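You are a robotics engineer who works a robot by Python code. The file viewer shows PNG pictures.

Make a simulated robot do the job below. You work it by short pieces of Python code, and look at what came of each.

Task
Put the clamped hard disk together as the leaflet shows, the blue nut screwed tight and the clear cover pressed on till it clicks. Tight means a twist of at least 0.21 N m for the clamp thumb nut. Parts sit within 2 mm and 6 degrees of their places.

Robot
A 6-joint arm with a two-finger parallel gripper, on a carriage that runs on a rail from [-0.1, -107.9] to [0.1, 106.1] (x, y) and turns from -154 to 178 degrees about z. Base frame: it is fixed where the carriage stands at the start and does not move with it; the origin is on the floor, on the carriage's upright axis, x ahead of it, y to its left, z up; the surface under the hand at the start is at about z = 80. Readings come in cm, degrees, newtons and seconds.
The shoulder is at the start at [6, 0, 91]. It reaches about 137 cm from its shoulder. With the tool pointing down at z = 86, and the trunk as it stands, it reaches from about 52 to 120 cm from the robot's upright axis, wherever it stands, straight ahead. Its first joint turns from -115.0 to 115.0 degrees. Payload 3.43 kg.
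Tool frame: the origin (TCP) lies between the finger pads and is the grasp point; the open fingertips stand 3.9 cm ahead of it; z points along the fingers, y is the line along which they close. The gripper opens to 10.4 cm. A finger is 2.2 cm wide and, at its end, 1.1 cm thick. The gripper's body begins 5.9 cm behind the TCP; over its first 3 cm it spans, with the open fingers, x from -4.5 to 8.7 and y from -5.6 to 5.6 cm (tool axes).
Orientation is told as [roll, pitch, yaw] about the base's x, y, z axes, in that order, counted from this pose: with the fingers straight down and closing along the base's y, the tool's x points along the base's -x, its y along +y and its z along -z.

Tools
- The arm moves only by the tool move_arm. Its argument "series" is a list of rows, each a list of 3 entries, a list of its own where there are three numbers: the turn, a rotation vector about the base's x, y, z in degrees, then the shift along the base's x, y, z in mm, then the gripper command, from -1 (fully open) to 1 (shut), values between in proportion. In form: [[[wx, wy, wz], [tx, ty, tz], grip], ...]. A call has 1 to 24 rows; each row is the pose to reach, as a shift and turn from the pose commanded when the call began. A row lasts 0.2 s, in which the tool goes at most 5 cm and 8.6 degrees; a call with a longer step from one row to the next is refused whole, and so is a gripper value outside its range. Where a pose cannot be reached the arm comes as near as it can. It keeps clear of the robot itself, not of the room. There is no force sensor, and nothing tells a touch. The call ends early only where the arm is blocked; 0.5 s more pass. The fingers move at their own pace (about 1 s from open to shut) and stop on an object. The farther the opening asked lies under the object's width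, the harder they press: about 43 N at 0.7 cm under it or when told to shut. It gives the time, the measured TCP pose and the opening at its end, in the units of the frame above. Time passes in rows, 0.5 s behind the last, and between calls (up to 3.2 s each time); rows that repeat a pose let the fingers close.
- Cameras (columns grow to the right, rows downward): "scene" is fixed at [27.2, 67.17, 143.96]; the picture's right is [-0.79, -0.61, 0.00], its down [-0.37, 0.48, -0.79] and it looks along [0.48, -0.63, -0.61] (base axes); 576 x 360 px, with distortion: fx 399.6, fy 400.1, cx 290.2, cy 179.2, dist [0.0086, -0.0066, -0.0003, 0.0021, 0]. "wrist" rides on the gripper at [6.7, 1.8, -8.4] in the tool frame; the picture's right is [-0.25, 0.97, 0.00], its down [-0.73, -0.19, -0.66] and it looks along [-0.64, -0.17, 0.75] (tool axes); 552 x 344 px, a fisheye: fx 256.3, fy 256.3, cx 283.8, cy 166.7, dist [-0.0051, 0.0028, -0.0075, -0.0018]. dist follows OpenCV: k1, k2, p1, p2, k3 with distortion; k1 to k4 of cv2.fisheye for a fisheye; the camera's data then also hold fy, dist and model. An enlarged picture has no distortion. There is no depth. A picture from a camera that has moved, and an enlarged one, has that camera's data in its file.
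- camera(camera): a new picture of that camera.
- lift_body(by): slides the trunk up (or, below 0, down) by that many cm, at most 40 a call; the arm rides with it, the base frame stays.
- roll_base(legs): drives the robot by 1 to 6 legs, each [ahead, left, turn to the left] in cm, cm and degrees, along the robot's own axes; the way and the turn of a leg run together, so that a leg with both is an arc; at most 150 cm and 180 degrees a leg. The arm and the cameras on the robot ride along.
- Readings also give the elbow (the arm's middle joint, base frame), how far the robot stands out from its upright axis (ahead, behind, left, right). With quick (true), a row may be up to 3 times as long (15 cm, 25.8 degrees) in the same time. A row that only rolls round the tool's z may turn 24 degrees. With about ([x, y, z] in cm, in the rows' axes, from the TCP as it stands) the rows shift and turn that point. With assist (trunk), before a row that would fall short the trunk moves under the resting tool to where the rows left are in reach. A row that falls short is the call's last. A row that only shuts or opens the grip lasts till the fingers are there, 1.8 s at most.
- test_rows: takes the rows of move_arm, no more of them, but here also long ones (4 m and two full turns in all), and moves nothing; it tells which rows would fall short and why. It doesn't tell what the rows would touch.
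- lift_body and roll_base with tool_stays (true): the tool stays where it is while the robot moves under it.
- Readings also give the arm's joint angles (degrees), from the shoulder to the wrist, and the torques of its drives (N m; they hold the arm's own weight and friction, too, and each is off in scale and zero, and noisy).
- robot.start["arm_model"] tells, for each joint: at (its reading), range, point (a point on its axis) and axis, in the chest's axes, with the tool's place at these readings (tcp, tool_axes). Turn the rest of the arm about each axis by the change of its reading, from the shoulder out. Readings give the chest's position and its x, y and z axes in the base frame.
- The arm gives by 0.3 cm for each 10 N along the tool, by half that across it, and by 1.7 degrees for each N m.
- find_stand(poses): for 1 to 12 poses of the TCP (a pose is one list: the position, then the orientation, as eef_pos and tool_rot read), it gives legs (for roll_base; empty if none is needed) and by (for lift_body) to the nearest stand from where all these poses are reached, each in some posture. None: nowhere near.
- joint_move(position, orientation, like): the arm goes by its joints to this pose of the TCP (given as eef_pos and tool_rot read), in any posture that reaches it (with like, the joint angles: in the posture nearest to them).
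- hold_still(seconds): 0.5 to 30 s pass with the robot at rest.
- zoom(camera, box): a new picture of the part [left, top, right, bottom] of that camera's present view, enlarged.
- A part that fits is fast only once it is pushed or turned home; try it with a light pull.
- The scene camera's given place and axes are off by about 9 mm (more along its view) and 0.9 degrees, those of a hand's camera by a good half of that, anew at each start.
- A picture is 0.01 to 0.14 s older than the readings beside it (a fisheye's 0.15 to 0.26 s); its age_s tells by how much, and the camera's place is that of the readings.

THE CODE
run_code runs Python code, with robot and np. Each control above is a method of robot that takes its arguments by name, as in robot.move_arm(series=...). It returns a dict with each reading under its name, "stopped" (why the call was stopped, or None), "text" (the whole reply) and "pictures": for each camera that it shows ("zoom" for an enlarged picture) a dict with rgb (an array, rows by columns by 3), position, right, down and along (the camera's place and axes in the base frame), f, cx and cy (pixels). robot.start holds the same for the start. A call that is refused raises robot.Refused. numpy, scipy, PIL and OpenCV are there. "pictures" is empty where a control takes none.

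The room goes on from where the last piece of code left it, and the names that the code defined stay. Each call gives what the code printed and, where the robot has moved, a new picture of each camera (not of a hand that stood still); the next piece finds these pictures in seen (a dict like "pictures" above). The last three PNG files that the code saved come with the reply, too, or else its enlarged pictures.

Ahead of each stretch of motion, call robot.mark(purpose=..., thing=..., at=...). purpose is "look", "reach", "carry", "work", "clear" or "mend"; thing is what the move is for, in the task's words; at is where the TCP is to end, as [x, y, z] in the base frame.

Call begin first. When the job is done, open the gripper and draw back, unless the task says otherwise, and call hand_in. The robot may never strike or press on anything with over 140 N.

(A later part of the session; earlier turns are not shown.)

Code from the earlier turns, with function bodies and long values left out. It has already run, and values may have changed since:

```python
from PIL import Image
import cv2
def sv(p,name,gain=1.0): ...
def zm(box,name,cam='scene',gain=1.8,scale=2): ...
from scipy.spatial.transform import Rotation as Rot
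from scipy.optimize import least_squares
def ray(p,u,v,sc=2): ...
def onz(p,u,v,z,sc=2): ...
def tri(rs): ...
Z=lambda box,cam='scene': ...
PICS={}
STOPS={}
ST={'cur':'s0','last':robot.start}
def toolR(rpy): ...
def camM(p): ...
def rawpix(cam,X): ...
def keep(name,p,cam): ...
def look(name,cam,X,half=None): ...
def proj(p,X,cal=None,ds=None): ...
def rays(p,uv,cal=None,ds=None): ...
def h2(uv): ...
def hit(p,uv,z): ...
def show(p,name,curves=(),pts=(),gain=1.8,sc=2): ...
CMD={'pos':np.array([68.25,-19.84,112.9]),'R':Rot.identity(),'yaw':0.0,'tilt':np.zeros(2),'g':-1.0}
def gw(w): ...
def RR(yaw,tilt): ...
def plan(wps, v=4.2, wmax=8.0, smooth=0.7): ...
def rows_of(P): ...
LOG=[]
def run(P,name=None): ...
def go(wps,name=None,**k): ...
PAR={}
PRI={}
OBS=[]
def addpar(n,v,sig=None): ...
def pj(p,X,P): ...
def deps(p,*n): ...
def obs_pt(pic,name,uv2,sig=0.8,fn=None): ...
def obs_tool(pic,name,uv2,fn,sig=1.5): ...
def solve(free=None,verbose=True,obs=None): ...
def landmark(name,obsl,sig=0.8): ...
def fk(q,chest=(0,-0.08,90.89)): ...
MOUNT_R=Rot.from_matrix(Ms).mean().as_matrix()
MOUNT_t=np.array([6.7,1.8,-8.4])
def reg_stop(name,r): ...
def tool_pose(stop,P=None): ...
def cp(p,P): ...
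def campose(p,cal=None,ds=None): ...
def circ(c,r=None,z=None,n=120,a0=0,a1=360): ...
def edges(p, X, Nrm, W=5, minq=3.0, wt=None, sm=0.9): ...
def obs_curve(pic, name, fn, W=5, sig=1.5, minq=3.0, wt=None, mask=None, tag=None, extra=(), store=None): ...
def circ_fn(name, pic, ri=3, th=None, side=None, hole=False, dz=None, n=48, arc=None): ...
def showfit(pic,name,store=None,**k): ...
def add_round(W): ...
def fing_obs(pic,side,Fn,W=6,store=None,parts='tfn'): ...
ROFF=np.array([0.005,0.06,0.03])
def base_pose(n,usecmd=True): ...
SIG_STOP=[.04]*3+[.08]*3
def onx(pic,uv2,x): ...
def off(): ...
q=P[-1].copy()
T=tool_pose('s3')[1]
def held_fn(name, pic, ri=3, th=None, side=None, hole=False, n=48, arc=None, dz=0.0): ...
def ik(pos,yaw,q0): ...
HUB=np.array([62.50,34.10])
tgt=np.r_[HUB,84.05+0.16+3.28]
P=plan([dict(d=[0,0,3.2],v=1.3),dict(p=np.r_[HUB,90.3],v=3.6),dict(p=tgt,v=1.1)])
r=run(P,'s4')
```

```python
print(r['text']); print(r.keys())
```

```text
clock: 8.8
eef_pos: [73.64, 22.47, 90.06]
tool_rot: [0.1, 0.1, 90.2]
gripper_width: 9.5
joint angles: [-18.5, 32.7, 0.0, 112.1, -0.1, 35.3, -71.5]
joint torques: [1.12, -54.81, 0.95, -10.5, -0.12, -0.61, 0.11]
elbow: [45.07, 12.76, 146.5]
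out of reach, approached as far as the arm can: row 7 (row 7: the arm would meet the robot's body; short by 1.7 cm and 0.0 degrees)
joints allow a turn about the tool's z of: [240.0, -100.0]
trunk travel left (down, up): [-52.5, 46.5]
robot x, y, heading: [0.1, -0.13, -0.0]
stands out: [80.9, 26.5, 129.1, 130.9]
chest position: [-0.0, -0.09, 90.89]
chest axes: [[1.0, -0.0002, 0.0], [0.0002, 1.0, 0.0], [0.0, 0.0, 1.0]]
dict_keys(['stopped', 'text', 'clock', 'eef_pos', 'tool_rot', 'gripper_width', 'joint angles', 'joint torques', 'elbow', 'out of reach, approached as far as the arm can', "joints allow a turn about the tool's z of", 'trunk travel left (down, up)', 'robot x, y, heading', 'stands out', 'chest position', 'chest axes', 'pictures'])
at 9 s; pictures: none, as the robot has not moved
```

```python
CMD['pos']=(STOPS['s4']['pos']+STOPS['s4']['t2'])/2-ROFF; print(CMD)
def test(p,yaw=None):
    q=np.r_[p,CMD['yaw'] if yaw is None else yaw,0,0,CMD['g']]
    return robot.test_rows(series=rows_of([q]))['text']
for p in [[62.5,34.1,86],[62.5,34.1,95],[70,26,90],[75,26,90],[80.5,38,87],[80.5,27,87],[61,19,83],[55,19,83],[55,0,83],[55,-19,83],[62,-34,86],[62,10,86]]:
    print(p,test(p))
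poses=[[62.5,34.1,85,0,0,90],[62.5,34.1,92,0,0,90],[80.5,38,86,0,0,90],[55,19,83,0,0,45],[84,-9,82,0,0,0],[73,-13,82,0,0,0],[88,1,84,0,0,0],[62,2,85,0,0,90],[59,26,85,0,0,0]]
print(robot.find_stand(poses=poses)['text'])
```

```text
{'pos': array([73.805, 22.433, 90.029]), 'R': Rotation.from_matrix(array([[1., 0., 0.],
                            [0., 1., 0.],
                            [0., 0., 1.]])), 'yaw': np.float64(90.0), 'tilt': array([0., 0.]), 'g': np.float64(-0.7499999999999998)}
[62.5, 34.1, 86] would fall short: row 1 (row 1: the arm would meet the robot's body; short by 16.7 cm and 0.0 degrees; no clear posture reaches the last pose from here; with assist the robot looks for a place from which the rows are in reach)
[62.5, 34.1, 95] would fall short: row 1 (row 1: the arm would meet the robot's body; short by 17.0 cm and 0.0 degrees; no clear posture reaches the last pose from here; with assist the robot looks for a place from which the rows are in reach)
[70, 26, 90] would fall short: row 1 (row 1: the arm would meet the robot's body; short by 5.2 cm and 0.0 degrees; no clear posture reaches the last pose from here; it does with the tool turned by [11.0, 11.0, 0.0] degrees about the base axes; with assist the robot looks for a place from which the rows are in reach)
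[75, 26, 90] would fall short: row 1 (row 1: the arm would meet the robot's body; short by 3.8 cm and 0.0 degrees; the last pose is in reach with the trunk moved by 5.0 cm; with assist the robot looks for a place from which the rows are in reach)
[80.5, 38, 87] would fall short: row 1 (row 1: the arm would meet the robot's body; short by 17.2 cm and 0.0 degrees; no clear posture reaches the last pose from here; with assist the robot looks for a place from which the rows are in reach)
[80.5, 27, 87] would fall short: row 1 (row 1: the arm would meet the robot's body; short by 8.5 cm and 0.0 degrees; the last pose is in reach with the trunk moved by 5.0 cm; with assist the robot looks for a place from which the rows are in reach)
[61, 19, 83] would fall short: row 1 (row 1: the arm would meet the robot's body; short by 13.9 cm and 0.0 degrees; the last pose is in reach with the trunk moved by 5.0 cm; with assist the robot looks for a place from which the rows are in reach)
[55, 19, 83] would fall short: row 1 (row 1: the arm would meet the robot's body; short by 19.9 cm and 0.0 degrees; no clear posture reaches the last pose from here; it does with the tool turned by [11.0, 11.0, 0.0] degrees about the base axes; with assist the robot looks for a place from which the rows are in reach)
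[55, 0, 83] every row is in reach
[55, -19, 83] would fall short: row 1 (row 1: the arm would meet the robot's body; short by 2.4 cm and 0.0 degrees; the last pose is in reach with the trunk moved by 5.0 cm; with assist the robot looks for a place from which the rows are in reach)
[62, -34, 86] would fall short: row 1 (row 1: the arm would meet the robot's body; short by 14.4 cm and 0.0 degrees; no clear posture reaches the last pose from here; with assist the robot looks for a place from which the rows are in reach)
[62, 10, 86] every row is in reach
legs: [[-0.01, -7.63, 0.0], [0.0, 0.0, 15.0]]
by: 10.0
at 9 s; pictures: scene, wrist
```

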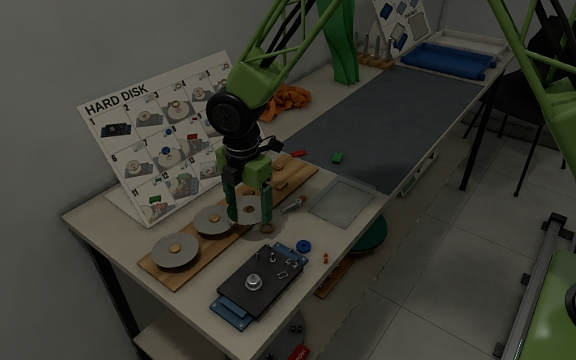

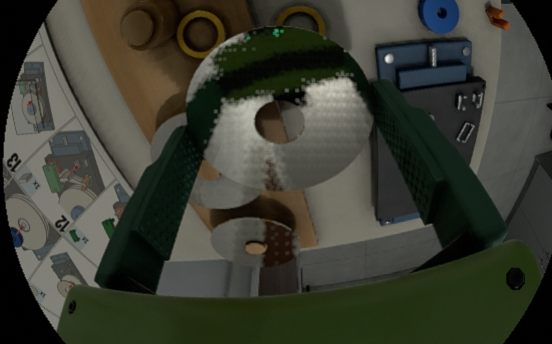

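```python
import re
def testpath(L):
    Q=[np.r_[p,0,0,CMD['g']] for p in L]
    return robot.test_rows(series=rows_of(Q))['text']
for z in (95,85,75,65):
    out=[]
    for rr in (58,70,88):
        ang=np.arange(0,46,2.)
        t=testpath([[72,0,88,90]]+[[rr*np.cos(np.radians(a)),rr*np.sin(np.radians(a)),z,90] for a in ang])
        m=re.search(r'short: rows? (\d+)',t); out.append((rr,ang[int(m.group(1))-2] if m else 'ok',t[t.find('('):][:45] if m else ''))
    print(z,out)
for span in (20,25,30,40):
    ps=[[rr*np.cos(np.radians(a)),rr*np.sin(np.radians(a)),z,0,0,0] for a in (-span,span) for rr in (62,85) for z in (82,92)]
    print(span,robot.find_stand(poses=ps)['text'].replace('\n',' '))
```

```text
95 [(58, np.float64(18.0), "(row 11: the arm would meet the robot's body;"), (70, np.float64(18.0), "(row 11: the arm would meet the robot's body;"), (88, np.float64(18.0), "(row 11: the arm would meet the robot's body;")]
85 [(58, np.float64(18.0), "(row 11: the arm would meet the robot's body;"), (70, np.float64(18.0), "(row 11: the arm would meet the robot's body;"), (88, np.float64(18.0), "(row 11: the arm would meet the robot's body;")]
75 [(58, np.float64(18.0), "(row 11: the arm would meet the robot's body;"), (70, np.float64(18.0), "(row 11: the arm would meet the robot's body;"), (88, np.float64(18.0), "(row 11: the arm would meet the robot's body;")]
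65 [(58, np.float64(18.0), "(row 11: the arm would meet the robot's body;"), (70, np.float64(18.0), "(row 11: the arm would meet the robot's body;"), (88, np.float64(18.0), "(row 11: the arm would meet the robot's body;")]
20 legs: None by: None
25 legs: None by: None
30 legs: [[0.01, 7.37, 0.0], [0.0, 0.0, 30.0]] by: 10.0
40 legs: [[0.0, 0.0, -30.0]] by: 10.0
at 9 s; pictures: scene, wrist
```

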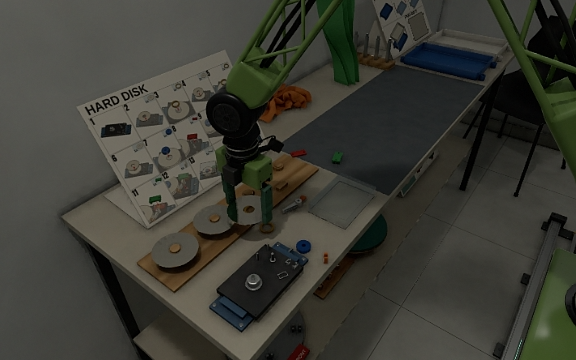

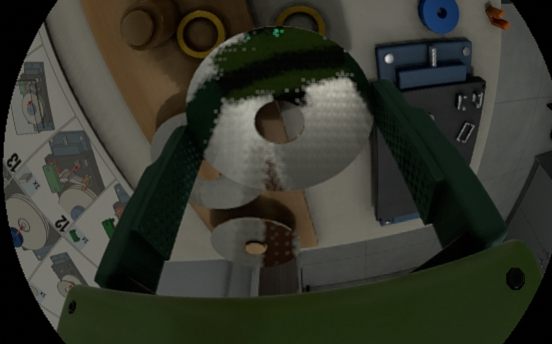

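```python
for a in (-70,-50,-40,-30,-25,-20,-18,-16,16,18,20,25,30,40,50,70):
    ps=[[72*np.cos(np.radians(a)),72*np.sin(np.radians(a)),85,0,0,0]]
    print(a,robot.find_stand(poses=ps)['text'].replace('\n',' '))
ang=-np.arange(10,33,1.)
print(testpath([[72,0,88,90]]+[[6+66*np.cos(np.radians(a)),66*np.sin(np.radians(a)),85,90] for a in ang]))
print(testpath([[72,0,88,90]]+[[6+66*np.cos(np.radians(a)),66*np.sin(np.radians(a)),85,90] for a in -ang]))
pts=dict(hub=(62.5,34.1),pl1=(80.5,38),ramp=(55.2,19),green=(73.3,-13.3),red=(83.7,-9),filt=(88,1),cover=(62,2),sock=(59,29.5))
for y0,h in [(0,0),(12,0),(0,10),(-20,22),(-40,35),(-60,43),(25,0),(40,-22),(60,-35),(80,-45)]:
    o=np.array([6*np.cos(np.radians(h)),y0+6*np.sin(np.radians(h))])
    print(y0,h,{k:(round(np.degrees(np.arctan2(v[1]-o[1],v[0]-o[0]))-h,1),round(np.hypot(*(v-o)))) for k,v in pts.items()}.__repr__().replace('np.float64',''))
```

```text
-70 legs: [] by: 10.0
-50 legs: [[0.0, 0.0, 15.0]] by: 10.0
-40 legs: [[0.0, 0.0, -30.0]] by: 0.0
-30 legs: [[0.0, 0.0, -15.0]] by: 0.0
-25 legs: [[0.0, 0.0, -15.0]] by: 0.0
-20 legs: [[-0.01, -7.63, 0.0]] by: 0.0
-18 legs: [] by: 10.0
-16 legs: [] by: 0.0
16 legs: [] by: 0.0
18 legs: [] by: 10.0
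20 legs: [[0.01, 7.37, 0.0]] by: 0.0
25 legs: [[0.0, 0.0, 15.0]] by: 0.0
30 legs: [[0.0, 0.0, 15.0]] by: 0.0
40 legs: [[0.0, 0.0, 30.0]] by: 0.0
50 legs: [[0.0, 0.0, -15.0]] by: 10.0
70 legs: [] by: 10.0
would fall short: row 11, 12, 13, 14, 15, 16, 17, 18, 19, 20, 21, 22, 23, 24 (row 11: the arm would meet the robot's body; short by 0.4 cm and 0.0 degrees; no clear posture reaches the last pose from here; with assist the robot looks for a place from which the rows are in reach)
would fall short: row 11, 12, 13, 14, 15, 16, 17, 18, 19, 20, 21, 22, 23, 24 (row 11: the arm would meet the robot's body; short by 1.1 cm and 0.0 degrees; no clear posture reaches the last pose from here; with assist the robot looks for a place from which the rows are in reach)
0 0 {'hub': ((31.1), 66), 'pl1': ((27.0), 84), 'ramp': ((21.1), 53), 'green': ((-11.2), 69), 'red': ((-6.6), 78), 'filt': ((0.7), 82), 'cover': ((2.0), 56), 'sock': ((29.1), 61)}
12 0 {'hub': ((21.4), 61), 'pl1': ((19.2), 79), 'ramp': ((8.1), 50), 'green': ((-20.6), 72), 'red': ((-15.1), 80), 'filt': ((-7.6), 83), 'cover': ((-10.1), 57), 'sock': ((18.3), 56)}
0 10 {'hub': ((20.3), 66), 'pl1': ((16.4), 83), 'ramp': ((10.0), 52), 'green': ((-22.0), 69), 'red': ((-17.4), 78), 'filt': ((-10.0), 82), 'cover': ((-9.0), 56), 'sock': ((18.2), 60)}
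-20 22 {'hub': ((20.3), 77), 'pl1': ((14.6), 93), 'ramp': ((14.5), 62), 'green': ((-18.2), 68), 'red': ((-15.6), 79), 'filt': ((-9.2), 85), 'cover': ((-2.7), 60), 'sock': ((19.5), 71)}
-40 35 {'hub': ((15.8), 91), 'pl1': ((9.6), 106), 'ramp': ((12.9), 75), 'green': ((-16.2), 72), 'red': ((-15.7), 83), 'filt': ((-10.7), 91), 'cover': ((-1.0), 69), 'sock': ((15.7), 85)}
-60 43 {'hub': ((14.2), 107), 'pl1': ((8.0), 121), 'ramp': ((12.9), 91), 'green': ((-11.3), 81), 'red': ((-12.4), 92), 'filt': ((-8.8), 101), 'cover': ((2.1), 82), 'sock': ((14.4), 101)}
25 0 {'hub': ((9.1), 57), 'pl1': ((9.9), 76), 'ramp': ((-7.0), 50), 'green': ((-29.6), 77), 'red': ((-23.6), 85), 'filt': ((-16.3), 85), 'cover': ((-22.3), 61), 'sock': ((4.9), 53)}
40 -22 {'hub': ((18.3), 57), 'pl1': ((22.2), 75), 'ramp': ((1.3), 53), 'green': ((-15.0), 85), 'red': ((-8.9), 91), 'filt': ((-2.0), 90), 'cover': ((-10.4), 67), 'sock': ((13.2), 54)}
60 -35 {'hub': ((13.7), 62), 'pl1': ((21.2), 78), 'ramp': ((-1.8), 63), 'green': ((-10.6), 98), 'red': ((-4.8), 102), 'filt': ((1.2), 100), 'cover': ((-8.7), 79), 'sock': ((8.4), 60)}
80 -45 {'hub': ((9.4), 72), 'pl1': ((18.7), 85), 'ramp': ((-3.1), 76), 'green': ((-7.2), 113), 'red': ((-1.8), 116), 'filt': ((3.2), 112), 'cover': ((-6.9), 94), 'sock': ((4.8), 72)}
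at 9 s; pictures: scene, wrist
```

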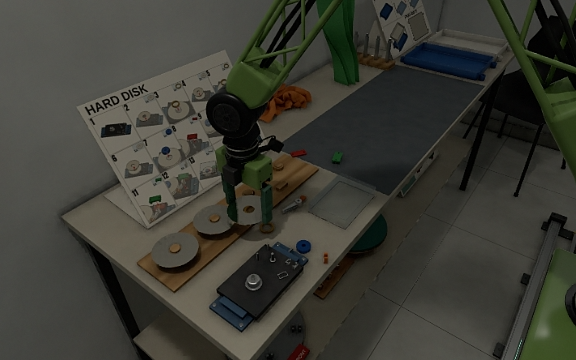

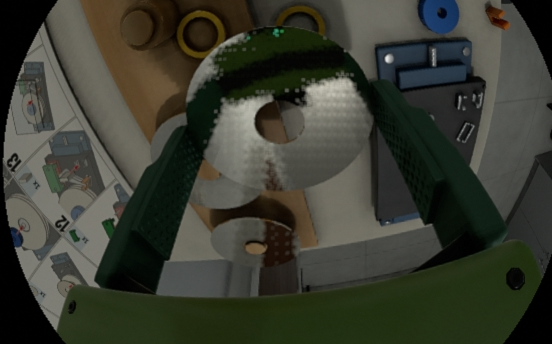

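```python
look('4ringB','wrist',[77.3,18.5,80.7],46); look('4plat','wrist',tool_pose('s4')[1]+[0,0,-3.3],105)
robot.mark(purpose='carry',thing='first platter',at=[73.8,22.4,90.0])
h=np.radians(31)
r=robot.roll_base(legs=[[0,0,31],[round(-33*np.sin(h),2),round(-33*np.cos(h),2),0]],tool_stays=True); print(r['text'])
```

```text
clock: 20.5
eef_pos: [73.35, 22.44, 90.0]
tool_rot: [-0.1, -0.2, 90.2]
gripper_width: 9.5
joint angles: [-7.3, 41.7, 0.0, 91.0, 0.0, 47.0, -52.4]
joint torques: [1.95, -67.09, 1.21, -12.01, 0.02, -0.55, 0.06]
elbow: [44.04, -0.02, 139.33]
trunk travel left (down, up): [-52.5, 46.5]
robot x, y, heading: [-0.06, -33.64, 30.5]
stands out: [98.0, 61.2, 146.9, 90.7]
chest position: [-0.02, -33.48, 91.08]
chest axes: [[0.8618, 0.5073, -0.0001], [-0.5073, 0.8618, 0.0], [0.0001, 0.0, 1.0]]
at 20 s; pictures: scene, wrist, 125_zoom.png, 126_zoom.png
```

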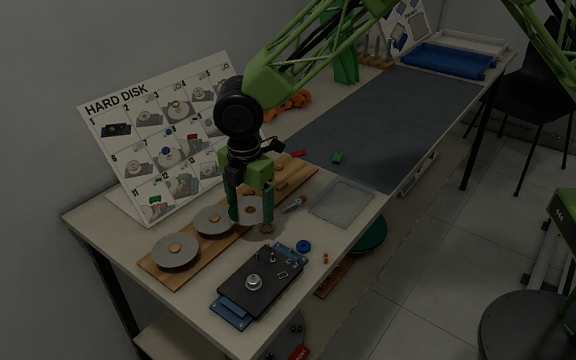

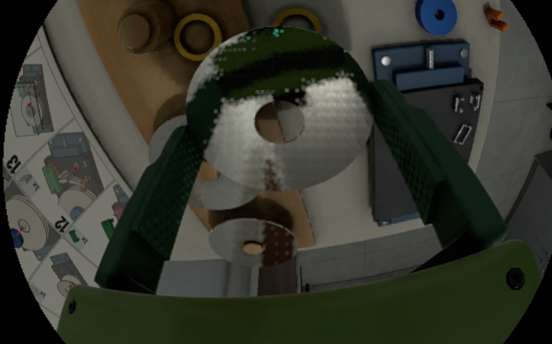

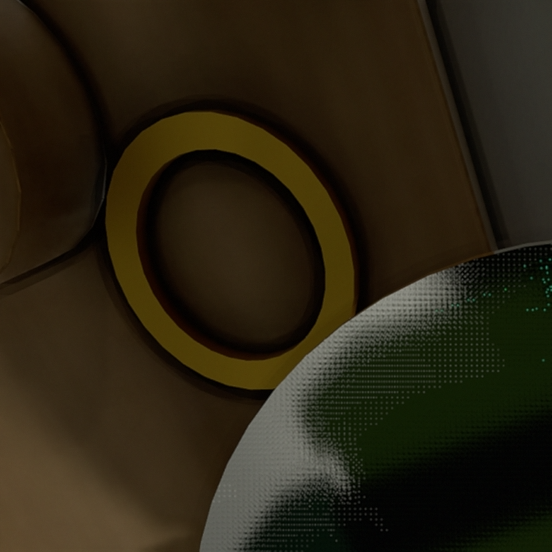

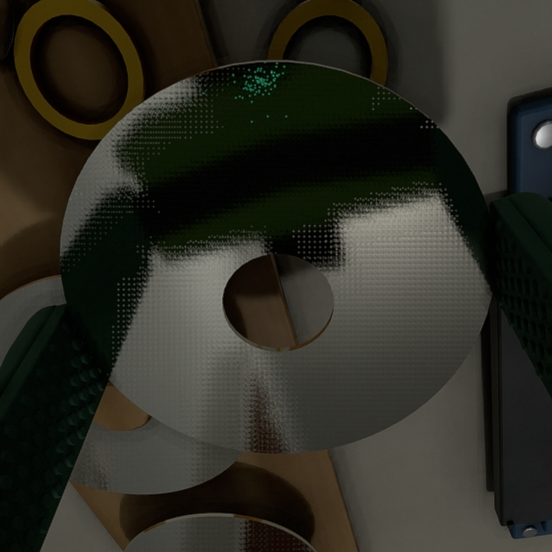

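```python
CHEST={'p':np.array(r['chest position']),'R':np.array(r['chest axes']).T}
def fkw(r):
    t,R=fk(r['joint angles'],(0,0,0)); C=np.array(r['chest axes']).T; return np.array(r['chest position'])+C@t,C@R
ROFF=np.array([0.03,0.09,0.06])
def reg_stop(name,r,usecmd=None):
    S=STOPS[name]=dict(pos=np.array(r['eef_pos'],float),rot=np.array(r['tool_rot'],float),w=r['gripper_width'],tq=r['joint torques'],q=r['joint angles'],cmd=(CMD['pos'].copy(),CMD['yaw'],CMD['tilt'].copy()))
    ST['cur']=name; ST['last']=r
    p=ST['wp']=S['wp']=robot.camera(camera='wrist')['pictures']['wrist']
    R1=toolR(S['rot']); R2=camM(p)@MOUNT_R.T; t3,R3=fkw(r)
    S['t2']=np.array(p['position'])-R2@MOUNT_t; S['t3']=t3
    S['R']=Rot.from_matrix([R1,R2,R3]).mean().as_matrix(); S['t']=(S['pos']+S['t2']-2*ROFF+t3+[0,0,0.02])/3
    addpar('D'+name,np.zeros(6),[.07]*3+[.1]*3)
    print('   read-cmd: eef',S['pos']-ROFF-CMD['pos'],'cam',S['t2']-ROFF-CMD['pos'],'fk',t3-CMD['pos'],'rpy',np.degrees(Rot.from_matrix(S['R']@np.diag([-1.,1,-1])).as_euler('xyz')))
def run(P,name=None):
    for i in range(0,len(P),24):
        Q=P[i:i+24]; r=robot.move_arm(series=rows_of(Q)); q=Q[-1]
        CMD.update(pos=q[:3].copy(),yaw=q[3],tilt=q[4:6].copy(),g=q[6])
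        odd=[k for k in r if k not in KEYS]
        if r['stopped'] or odd: print('!!!!! STOPPED',r['stopped'],r['text']); break
    reg_stop(name or 'm%d'%len(LOG),r); LOG.append((ST['cur'],CMD['pos'].copy(),CMD['yaw'],r['eef_pos'],r['tool_rot'],r['gripper_width'],r['joint torques']))
    print(ST['cur'],'rows',len(P),'t',r['clock'],'cmd',CMD['pos'],round(CMD['yaw'],2),'w',r['gripper_width'],'tq',r['joint torques'],'q',r['joint angles'])
    r['ok']=not(r['stopped'] or odd)
    return r
KEYS=set(robot.start)|{"joints allow a turn about the tool's z of",'ok'}
reg_stop('s5',r); CMD['pos']=STOPS['s5']['t'].copy()
for p in [[62.5,34.1,85.5],[61.5,35,90],[80.5,38,86],[55.2,19,83],[73.3,-13.3,82],[73.3,-14.3,90],[84,-9,82],[58.5,29.5,85],[62,2,85]]: print(p,test(p))
look('5base','wrist',[62.5,25,82],60); look('5ringB','wrist',[77.3,18.5,80.7],46)
P=plan([dict(p=np.r_[HUB,90.0],v=3.6),dict(p=np.r_[HUB,87.49],v=1.1)])
robot.mark(purpose='carry',thing='first platter',at=[62.5,34.1,85.7])
r=run(P,'s6')
look('6hole','wrist',[62.5,34.1,84],46); look('6plat','wrist',[62.5,34.1,84.2],105); look('6base','wrist',[62.5,27,82.5],75); look('6s','scene',[62.5,33,84],48)
show('6hole','a.png',gain=1.5);show('6base','b.png');show('6s','c.png')
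```

```text
read-cmd: eef [-0.485 -0.083 -0.089] cam [-0.281 -0.007  0.104] fk [-0.339  0.085  0.245] rpy [-0.195 -0.174 90.186]
[62.5, 34.1, 85.5] every row is in reach
[61.5, 35, 90] would fall short: row 1 (row 1: the arm would meet the robot's body; short by 0.5 cm and 0.0 degrees; the last pose is in reach with the trunk moved by 5.0 cm; with assist the robot looks for a place from which the rows are in reach)
[80.5, 38, 86] every row is in reach
[55.2, 19, 83] every row is in reach
[73.3, -13.3, 82] every row is in reach
[73.3, -14.3, 90] every row is in reach
[84, -9, 82] every row is in reach
[58.5, 29.5, 85] every row is in reach
[62, 2, 85] every row is in reach
   read-cmd: eef [-0.11  0.02  0.02] cam [-0.02   0.101 -0.073] fk [-0.062  0.171  0.104] rpy [-0.152 -0.176 90.189]
s6 rows 9 t 22.6 cmd [62.5  34.1  87.49] 90.0 w 9.5 tq [0.92, -67.81, 1.52, -11.47, 0.0, -0.56, 0.09] q [-18.0, 43.1, 0.0, 91.9, 0.0, 44.8, -41.7]
at 23 s; pictures: scene, wrist, a.png, b.png, c.png
```

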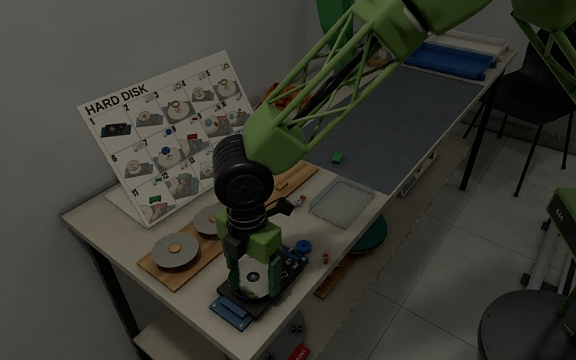

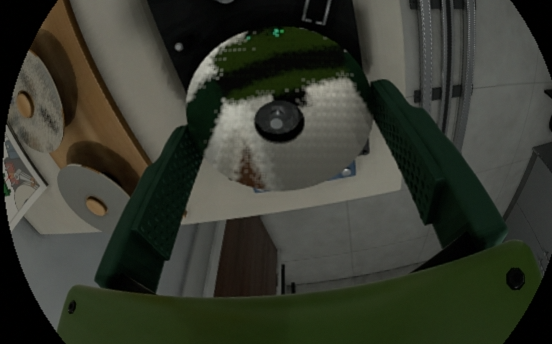

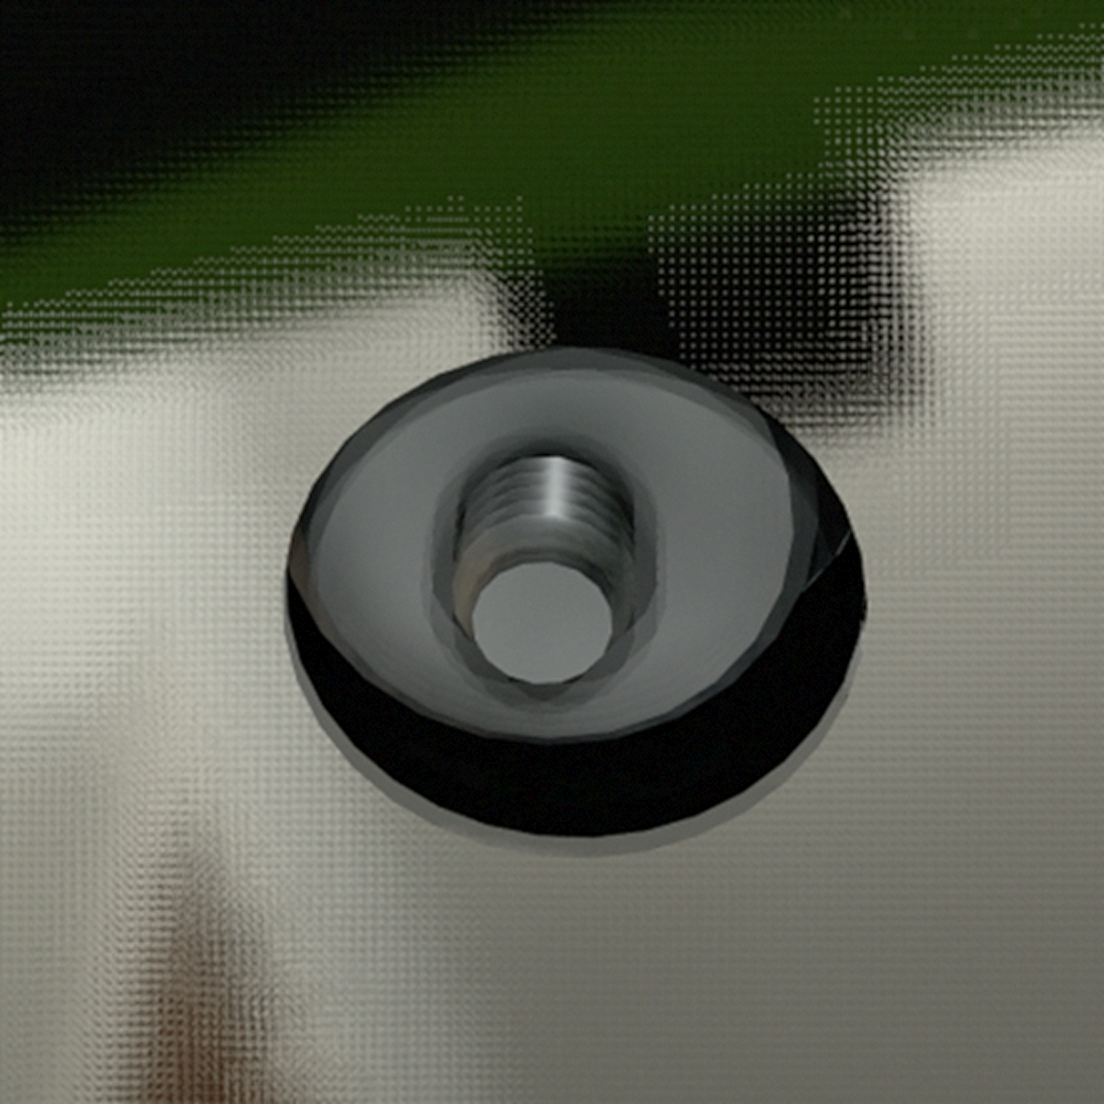

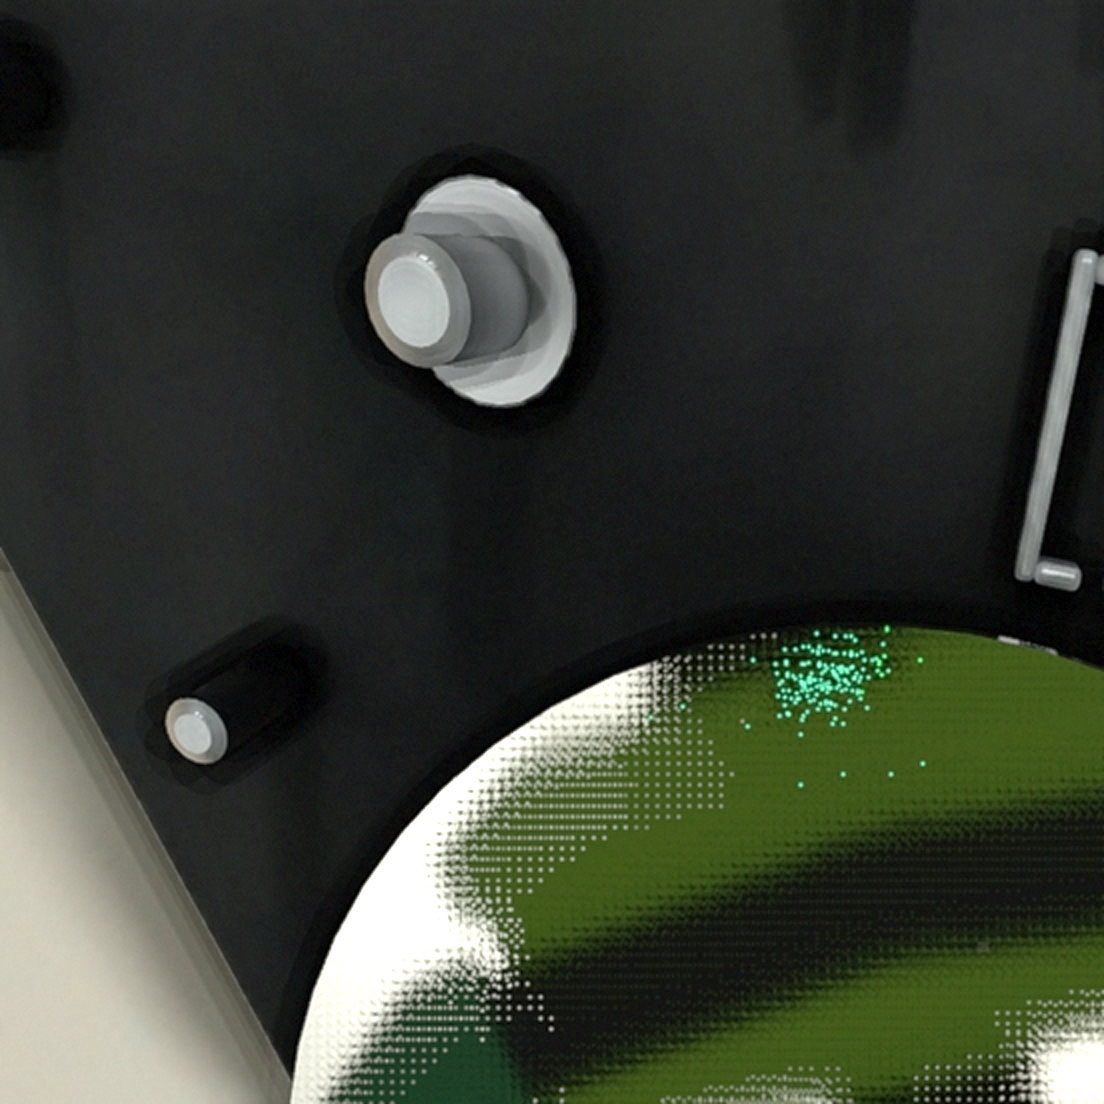

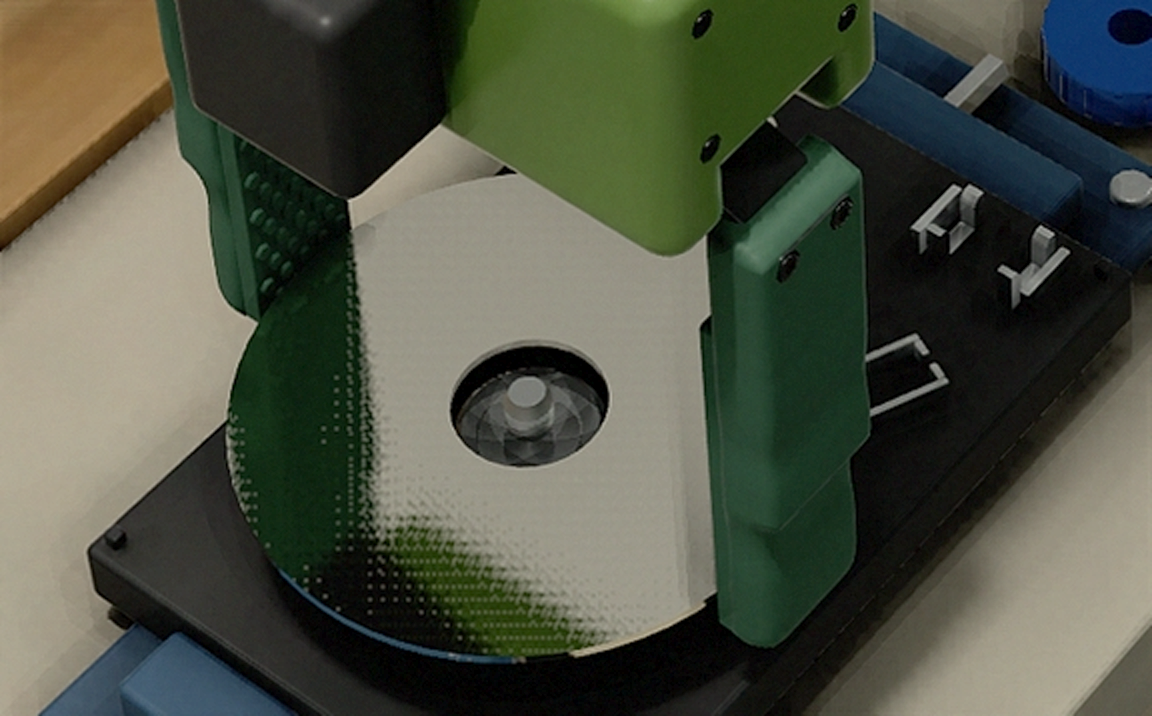

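```python
PRI['Ds3']=(np.zeros(6),np.array([.12]*3+[.1]*3))
addpar('stud',[62.5,34.1,84.12,.29]); addpar('hub',[62.5,34.1,83.38,1.08]); addpar('flange',[62.5,34.1,82.15,1.6])
obs_pt('6hole','stud',[542,622],1);obs_pt('6s','stud',[529,392],1)
obs_pt('6base','pivot',[412,298],1);obs_pt('6base','pin2',[193,731],1)
PRI['Ds6']=(np.zeros(6),np.array([.12]*3+[.1]*3))
addpar('H6',PAR['H3'].copy(),[.3,.1,.3,.004,.01,.01,1,1])
solve(verbose=False)
for W in (6,3):
    for pic in ['6hole','6s','4s']: obs_curve(pic,'stud',circ_fn('stud',pic,n=16),W,wt=[-1,-1,-1] if pic!='4s' else None,minq=2)
    for pic in ['6plat','6s']: obs_curve(pic,'H6',held_fn('H6',pic,th=5),W,extra=['Ds6'])
    for pic in ['6hole','6s']: obs_curve(pic,'H6',held_fn('H6',pic,ri=4,th=5,hole=True),W,extra=['Ds6'],tag='H6i')
    obs_curve('4s','flange',circ_fn('flange','4s',n=30,arc=(10,260)),W,wt=[-1,-1,-1])
    solve(verbose=['wrist','scene','stud','H6','H3','Ds6','pivot','pin2','flange','pl2'] if W==3 else False)
def heldw(name,stop=None):
    R,t=tool_pose(stop or ST['cur']); return t+R@PAR[name][:3]
print('platter',heldw('H6'),'stud',PAR['stud'],'off',off())
def onaxis(pic,X):
    # point on the vertical through the stud nearest to the ray through X
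    t=campose(PICS[pic])[1]; d=X-t; k=(PAR['stud'][:2]-t[:2])@d[:2]/(d[:2]@d[:2]); return t+k*d,k
print(onaxis('4s',PAR['flange'][:3]))
c=PAR['stud']
show('6hole','a.png',curves=[circ(c,r=1.05,z=83.38),circ(c,r=1.2,z=83.23),circ(c)],gain=2);show('4s','b.png',curves=[circ(c,r=1.05,z=83.38),circ(c,r=1.2,z=83.23),circ(c),circ(c,r=1.2,z=82.17),circ(c,r=1.6,z=82.17)])
```

```text
scene [-0.302  0.157 -1.131  0.223 -0.105  0.774] +- [0.145 0.156 0.098 0.086 0.082 0.083]
wrist [ 0.161 -0.18   0.915  0.606 -0.043 -0.223] +- [0.018 0.03  0.062 0.068 0.066 0.038]
pin2 [65.869 29.133 83.767] +- [0.038 0.051 0.073]
pivot [63.324 27.428 83.956] +- [0.037 0.05  0.073]
pl2 [80.546 26.792 83.383  4.753  1.25   0.166] +- [0.033 0.045 0.073 0.007 9.    0.017]
H3 [ 0.011 -0.02   3.276  4.75   1.25   0.16   0.147  0.025] +- [0.03  0.015 0.063 0.004 0.01  0.01  0.26  0.26 ]
Ds6 [-0.064  0.012 -0.049  0.011  0.005 -0.039] +- [0.043 0.043 0.056 0.097 0.097 0.089]
stud [62.52  34.144 84.289  0.298] +- [0.042 0.052 0.081 0.003]
H6 [ 0.003 -0.019  3.283  4.75   1.256  0.159  0.092  0.056] +- [0.03  0.01  0.063 0.004 0.003 0.009 0.203 0.213]
flange [62.536 34.118 82.158  1.64 ] +- [44.893 42.777 78.425  2.062]
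rms 0.31 bad []
platter [62.399 34.217 84.182] stud [62.52  34.144 84.289  0.298] off [-0.128  0.11  -0.025]
(array([62.515, 34.139, 82.195]), np.float64(0.9994068514544742))
at 23 s; pictures: a.png, b.png
```

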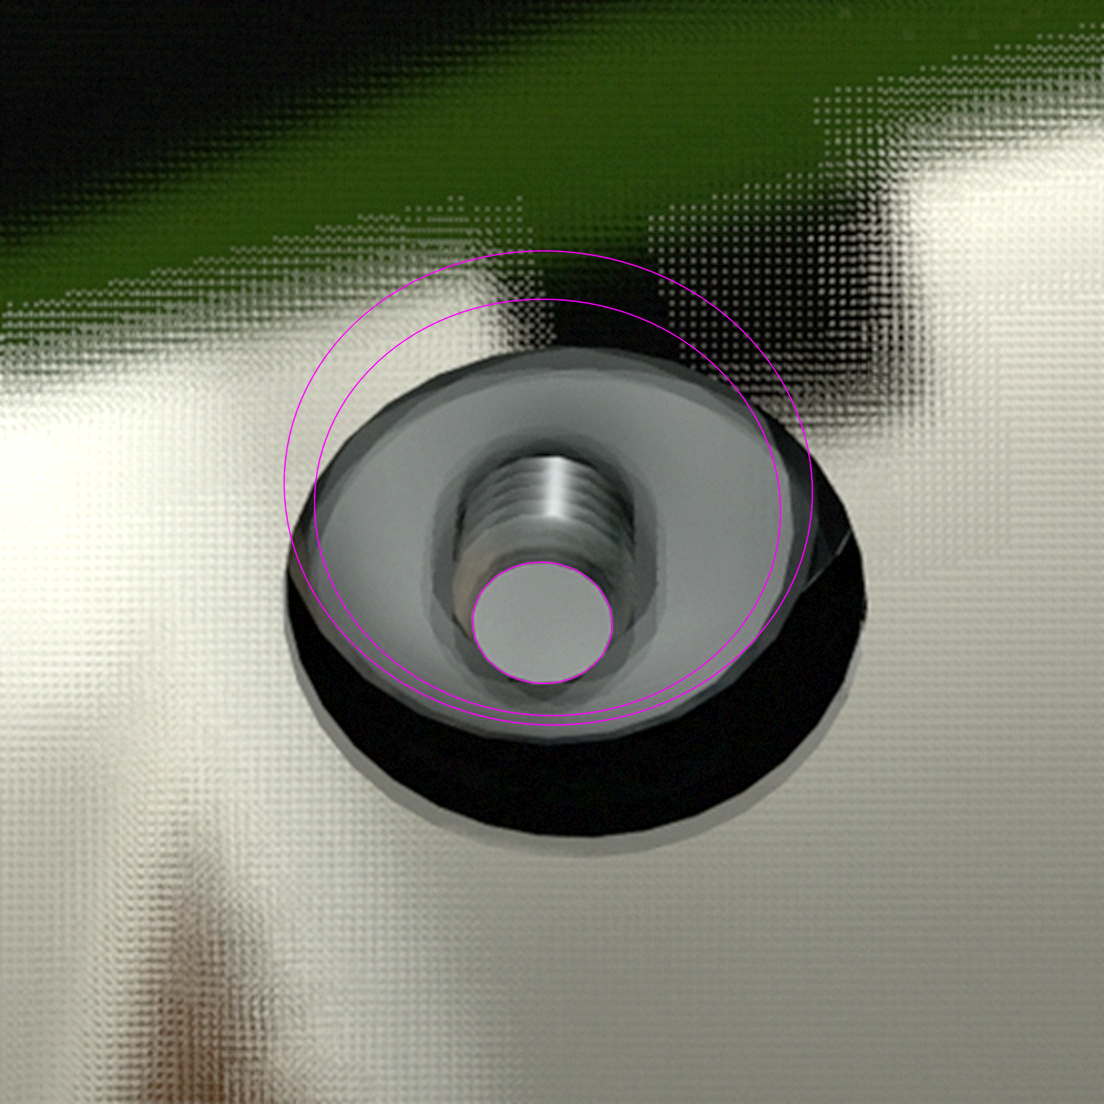

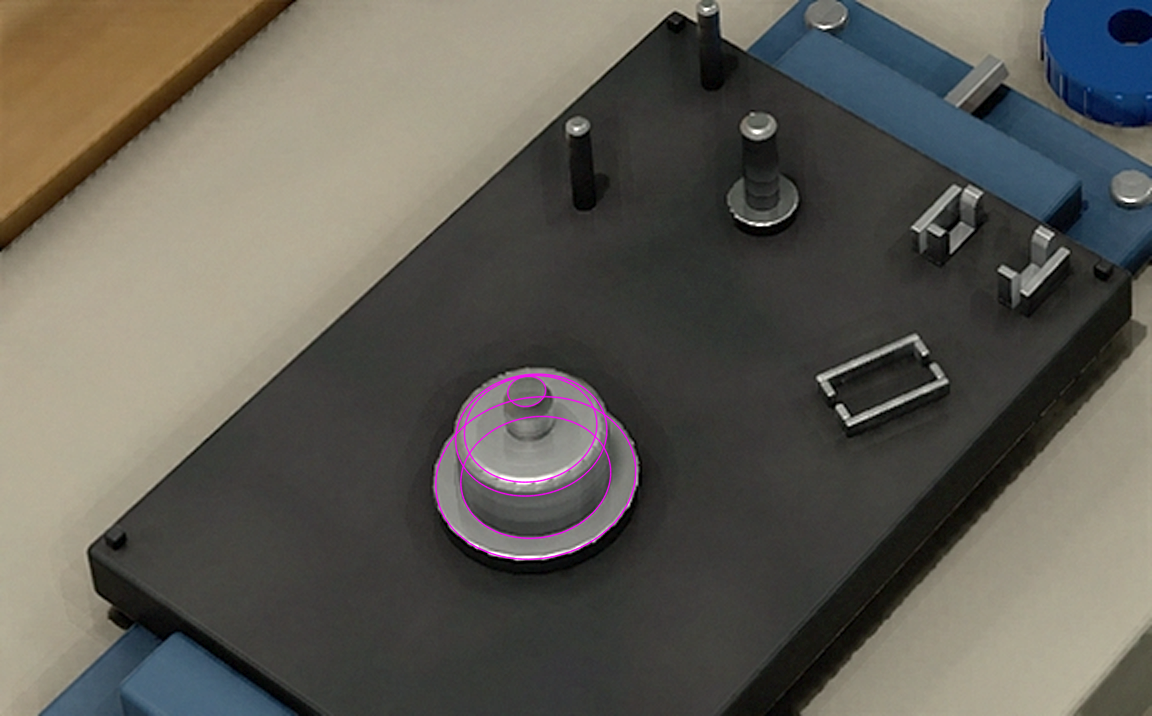

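```python
HUB=PAR['stud'][:2].copy()
d=np.r_[HUB-heldw('H6')[:2],-0.5]
r=go([dict(d=d,n=2)],'s7',smooth=0)
def platter_check(tag,Hprev,show_=True):
    st=ST['cur']; H='H'+tag; T=tool_pose(st)[1]; C=T+[0,0,-3.3]
    look(tag+'hole','wrist',C,46); look(tag+'plat','wrist',C,105); look(tag+'s','scene',C+[0,-1,0],48); look(tag+'pin','wrist',PAR['pin2'],46)
    addpar(H,PAR[Hprev].copy(),[.3,.1,.3,.004,.004,.01,1,1]); PRI['D'+st]=(np.zeros(6),np.array([.12]*3+[.1]*3))
    if 'pin2c' not in PAR: addpar('pin2c',list(PAR['pin2'])+[.095]); obs_curve('6base','pin2c',circ_fn('pin2c','6base',n=12),3,wt=[-1,-1,-1]); PRI['pin2c']=(PAR['pin2c'].copy(),np.array([.01,.01,.01,1]));solve(free=['pin2c'],verbose=False)
    for W in (30,14,6,3):
        if W<30:
            for pic in [tag+'plat',tag+'s']: obs_curve(pic,H,held_fn(H,pic,th=5),W,extra=['D'+st])
            for pic in [tag+'hole',tag+'s']: obs_curve(pic,H,held_fn(H,pic,ri=4,th=5,hole=True,side='far'),min(W,6),extra=['D'+st],tag=H+'i')
        obs_curve(tag+'hole','stud',circ_fn('stud',tag+'hole',n=16),min(W,14),wt=[-1,-1,-1],minq=2)
        obs_curve(tag+'pin','pin2c',circ_fn('pin2c',tag+'pin',n=12),min(W,8),wt=[-1,-1,-1])
        solve(free=['D'+st,H],verbose=W==3)
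    print('platter',heldw(H),'minus hub',heldw(H)[:2]-HUB,'off',off())
    if show_:
        a=np.hstack([showfit(tag+'hole',None,sc=1,gain=2),showfit(tag+'pin',None,sc=1)]); b=showfit(tag+'s',None,sc=1); b=np.pad(b,((0,0),(0,a.shape[1]-b.shape[1]),(0,0)))
        Image.fromarray(np.vstack([a,b])).save('a.png')
platter_check('7','H6')
```

```text
read-cmd: eef [-0.121  0.103  0.03 ] cam [-0.064  0.03  -0.026] fk [-0.19   0.237  0.036] rpy [-0.103 -0.171 90.175]
s7 rows 2 t 23.3 cmd [62.621 34.027 86.99 ] 90.0 w 9.5 tq [0.58, -67.95, 1.51, -11.78, -0.15, -0.64, 0.1] q [-18.0, 43.4, 0.0, 92.1, 0.0, 44.3, -41.7]
Ds7 [-0.068  0.037 -0.038  0.001  0.014 -0.039] +- [0.007 0.01  0.015 0.095 0.097 0.083]
H7 [-0.005 -0.021  3.306  4.751  1.256  0.16   0.248 -0.171] +- [0.008 0.005 0.017 0.004 0.003 0.01  0.223 0.247]
rms 0.67 bad []
platter [62.455 34.202 83.666] minus hub [-0.066  0.058] off [-0.193  0.16  -0.019]
at 23 s; pictures: scene, wrist, a.png
```

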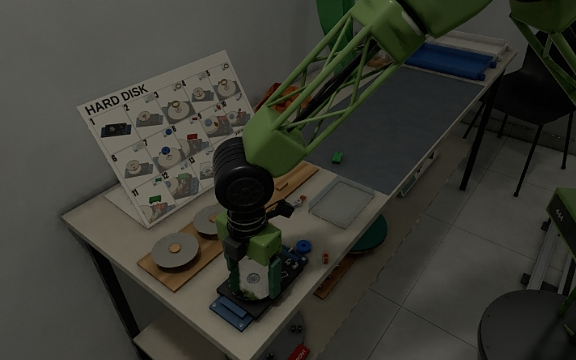

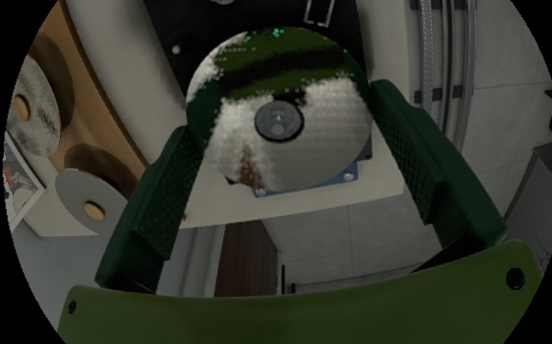

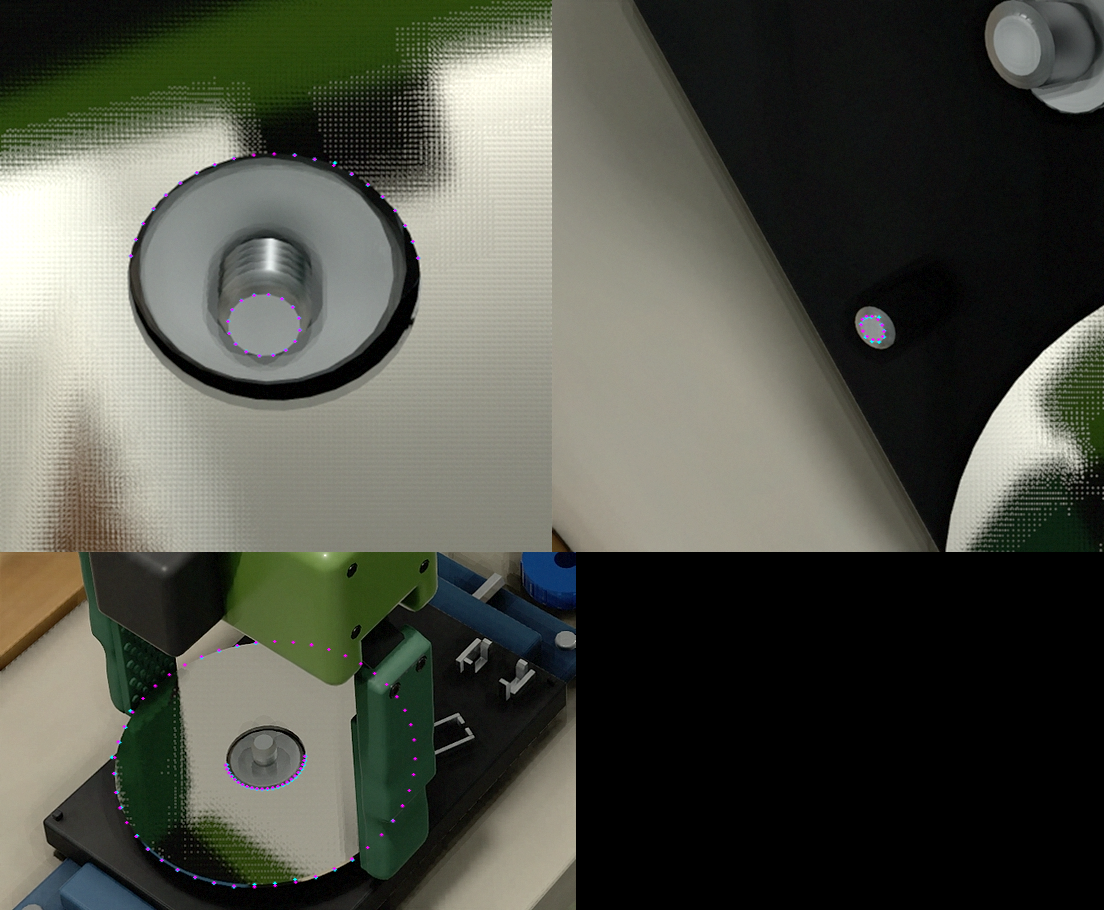

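```python
r=go([dict(d=[0.075,-0.065,-0.08],n=1),dict(d=[0,0,-1.16],n=3)],'s8',smooth=0)
platter_check('8','H7')
```

```text
read-cmd: eef [-0.226 -0.052 -0.06 ] cam [0.077 0.063 0.001] fk [-0.114  0.163  0.132] rpy [-0.105 -0.383 90.143]
s8 rows 4 t 24.4 cmd [62.696 33.962 85.75 ] 90.0 w 9.5 tq [4.33, -65.82, 0.84, -9.66, -0.82, -0.39, 0.19] q [-17.8, 44.0, 0.0, 92.5, 0.3, 43.2, -42.1]
Ds8 [-0.033  0.021 -0.07  -0.009 -0.001  0.027] +- [0.018 0.013 0.024 0.097 0.098 0.089]
H8 [ 0.008 -0.016  3.283  4.751  1.257  0.159  0.173 -0.738] +- [0.009 0.006 0.018 0.004 0.004 0.01  0.223 0.238]
rms 1.0 bad []
platter [62.597 34.054 82.428] minus hub [ 0.077 -0.09 ] off [-0.121  0.079 -0.039]
at 24 s; pictures: scene, wrist, a.png
```

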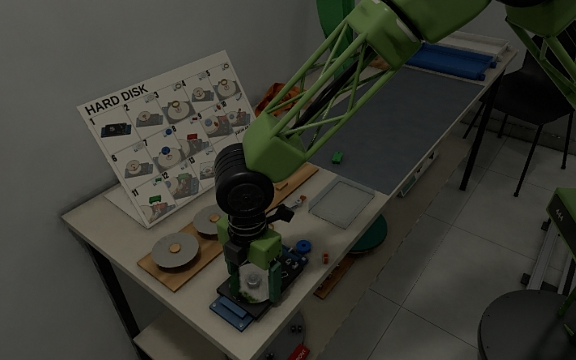

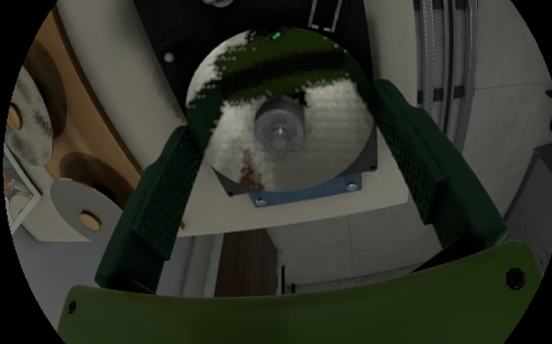

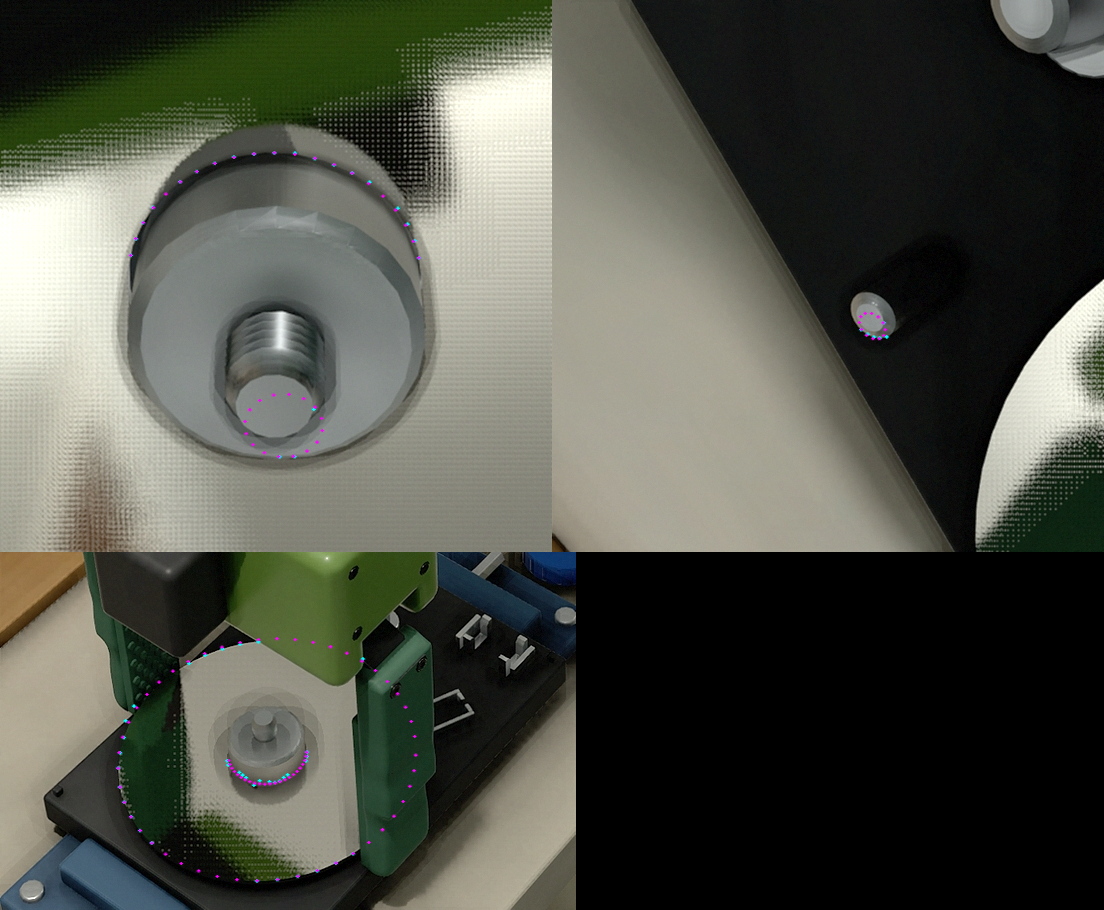

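```python
def drop(pic): OBS[:]=[o for o in OBS if o['tag'][0]!=pic]
for pic in ['8hole','8pin','8s','7pin']: drop(pic)
OBS[:]=[o for o in OBS if o['tag'][1]!='pin2c']
obs_pt('8hole','stud',[550,812],1); obs_pt('8pin','pin2',[(870-552)*2,319*2],1.5)
solve(free=['Ds8'])
for W in (6,3):
    for pic in ['8plat','8s']: obs_curve(pic,'H8',held_fn('H8',pic,th=5),W,extra=['Ds8'])
    obs_curve('8hole','stud',circ_fn('stud','8hole',n=16),3,wt=[-1,-1,-1],minq=2)
    solve(free=['Ds8','H8'],verbose=W==3)
print(heldw('H8'),heldw('H8')[:2]-HUB,off())
showfit('8s','a.png')
```

```text
Ds8 [-0.091  0.072  0.129  0.03   0.029 -0.079] +- [0.01  0.015 0.024 0.098 0.099 0.09 ]
rms 0.88 bad []
Ds8 [-0.095  0.076  0.126  0.015  0.02  -0.07 ] +- [0.007 0.012 0.017 0.097 0.098 0.09 ]
H8 [-0.001 -0.016  3.267  4.752  1.256  0.161  0.268 -0.334] +- [0.009 0.011 0.026 0.004 0.004 0.01  0.312 0.382]
rms 0.87 bad []
[62.534 34.12  82.64 ] [ 0.014 -0.024] [-0.182  0.134  0.157]
at 24 s; pictures: a.png
```

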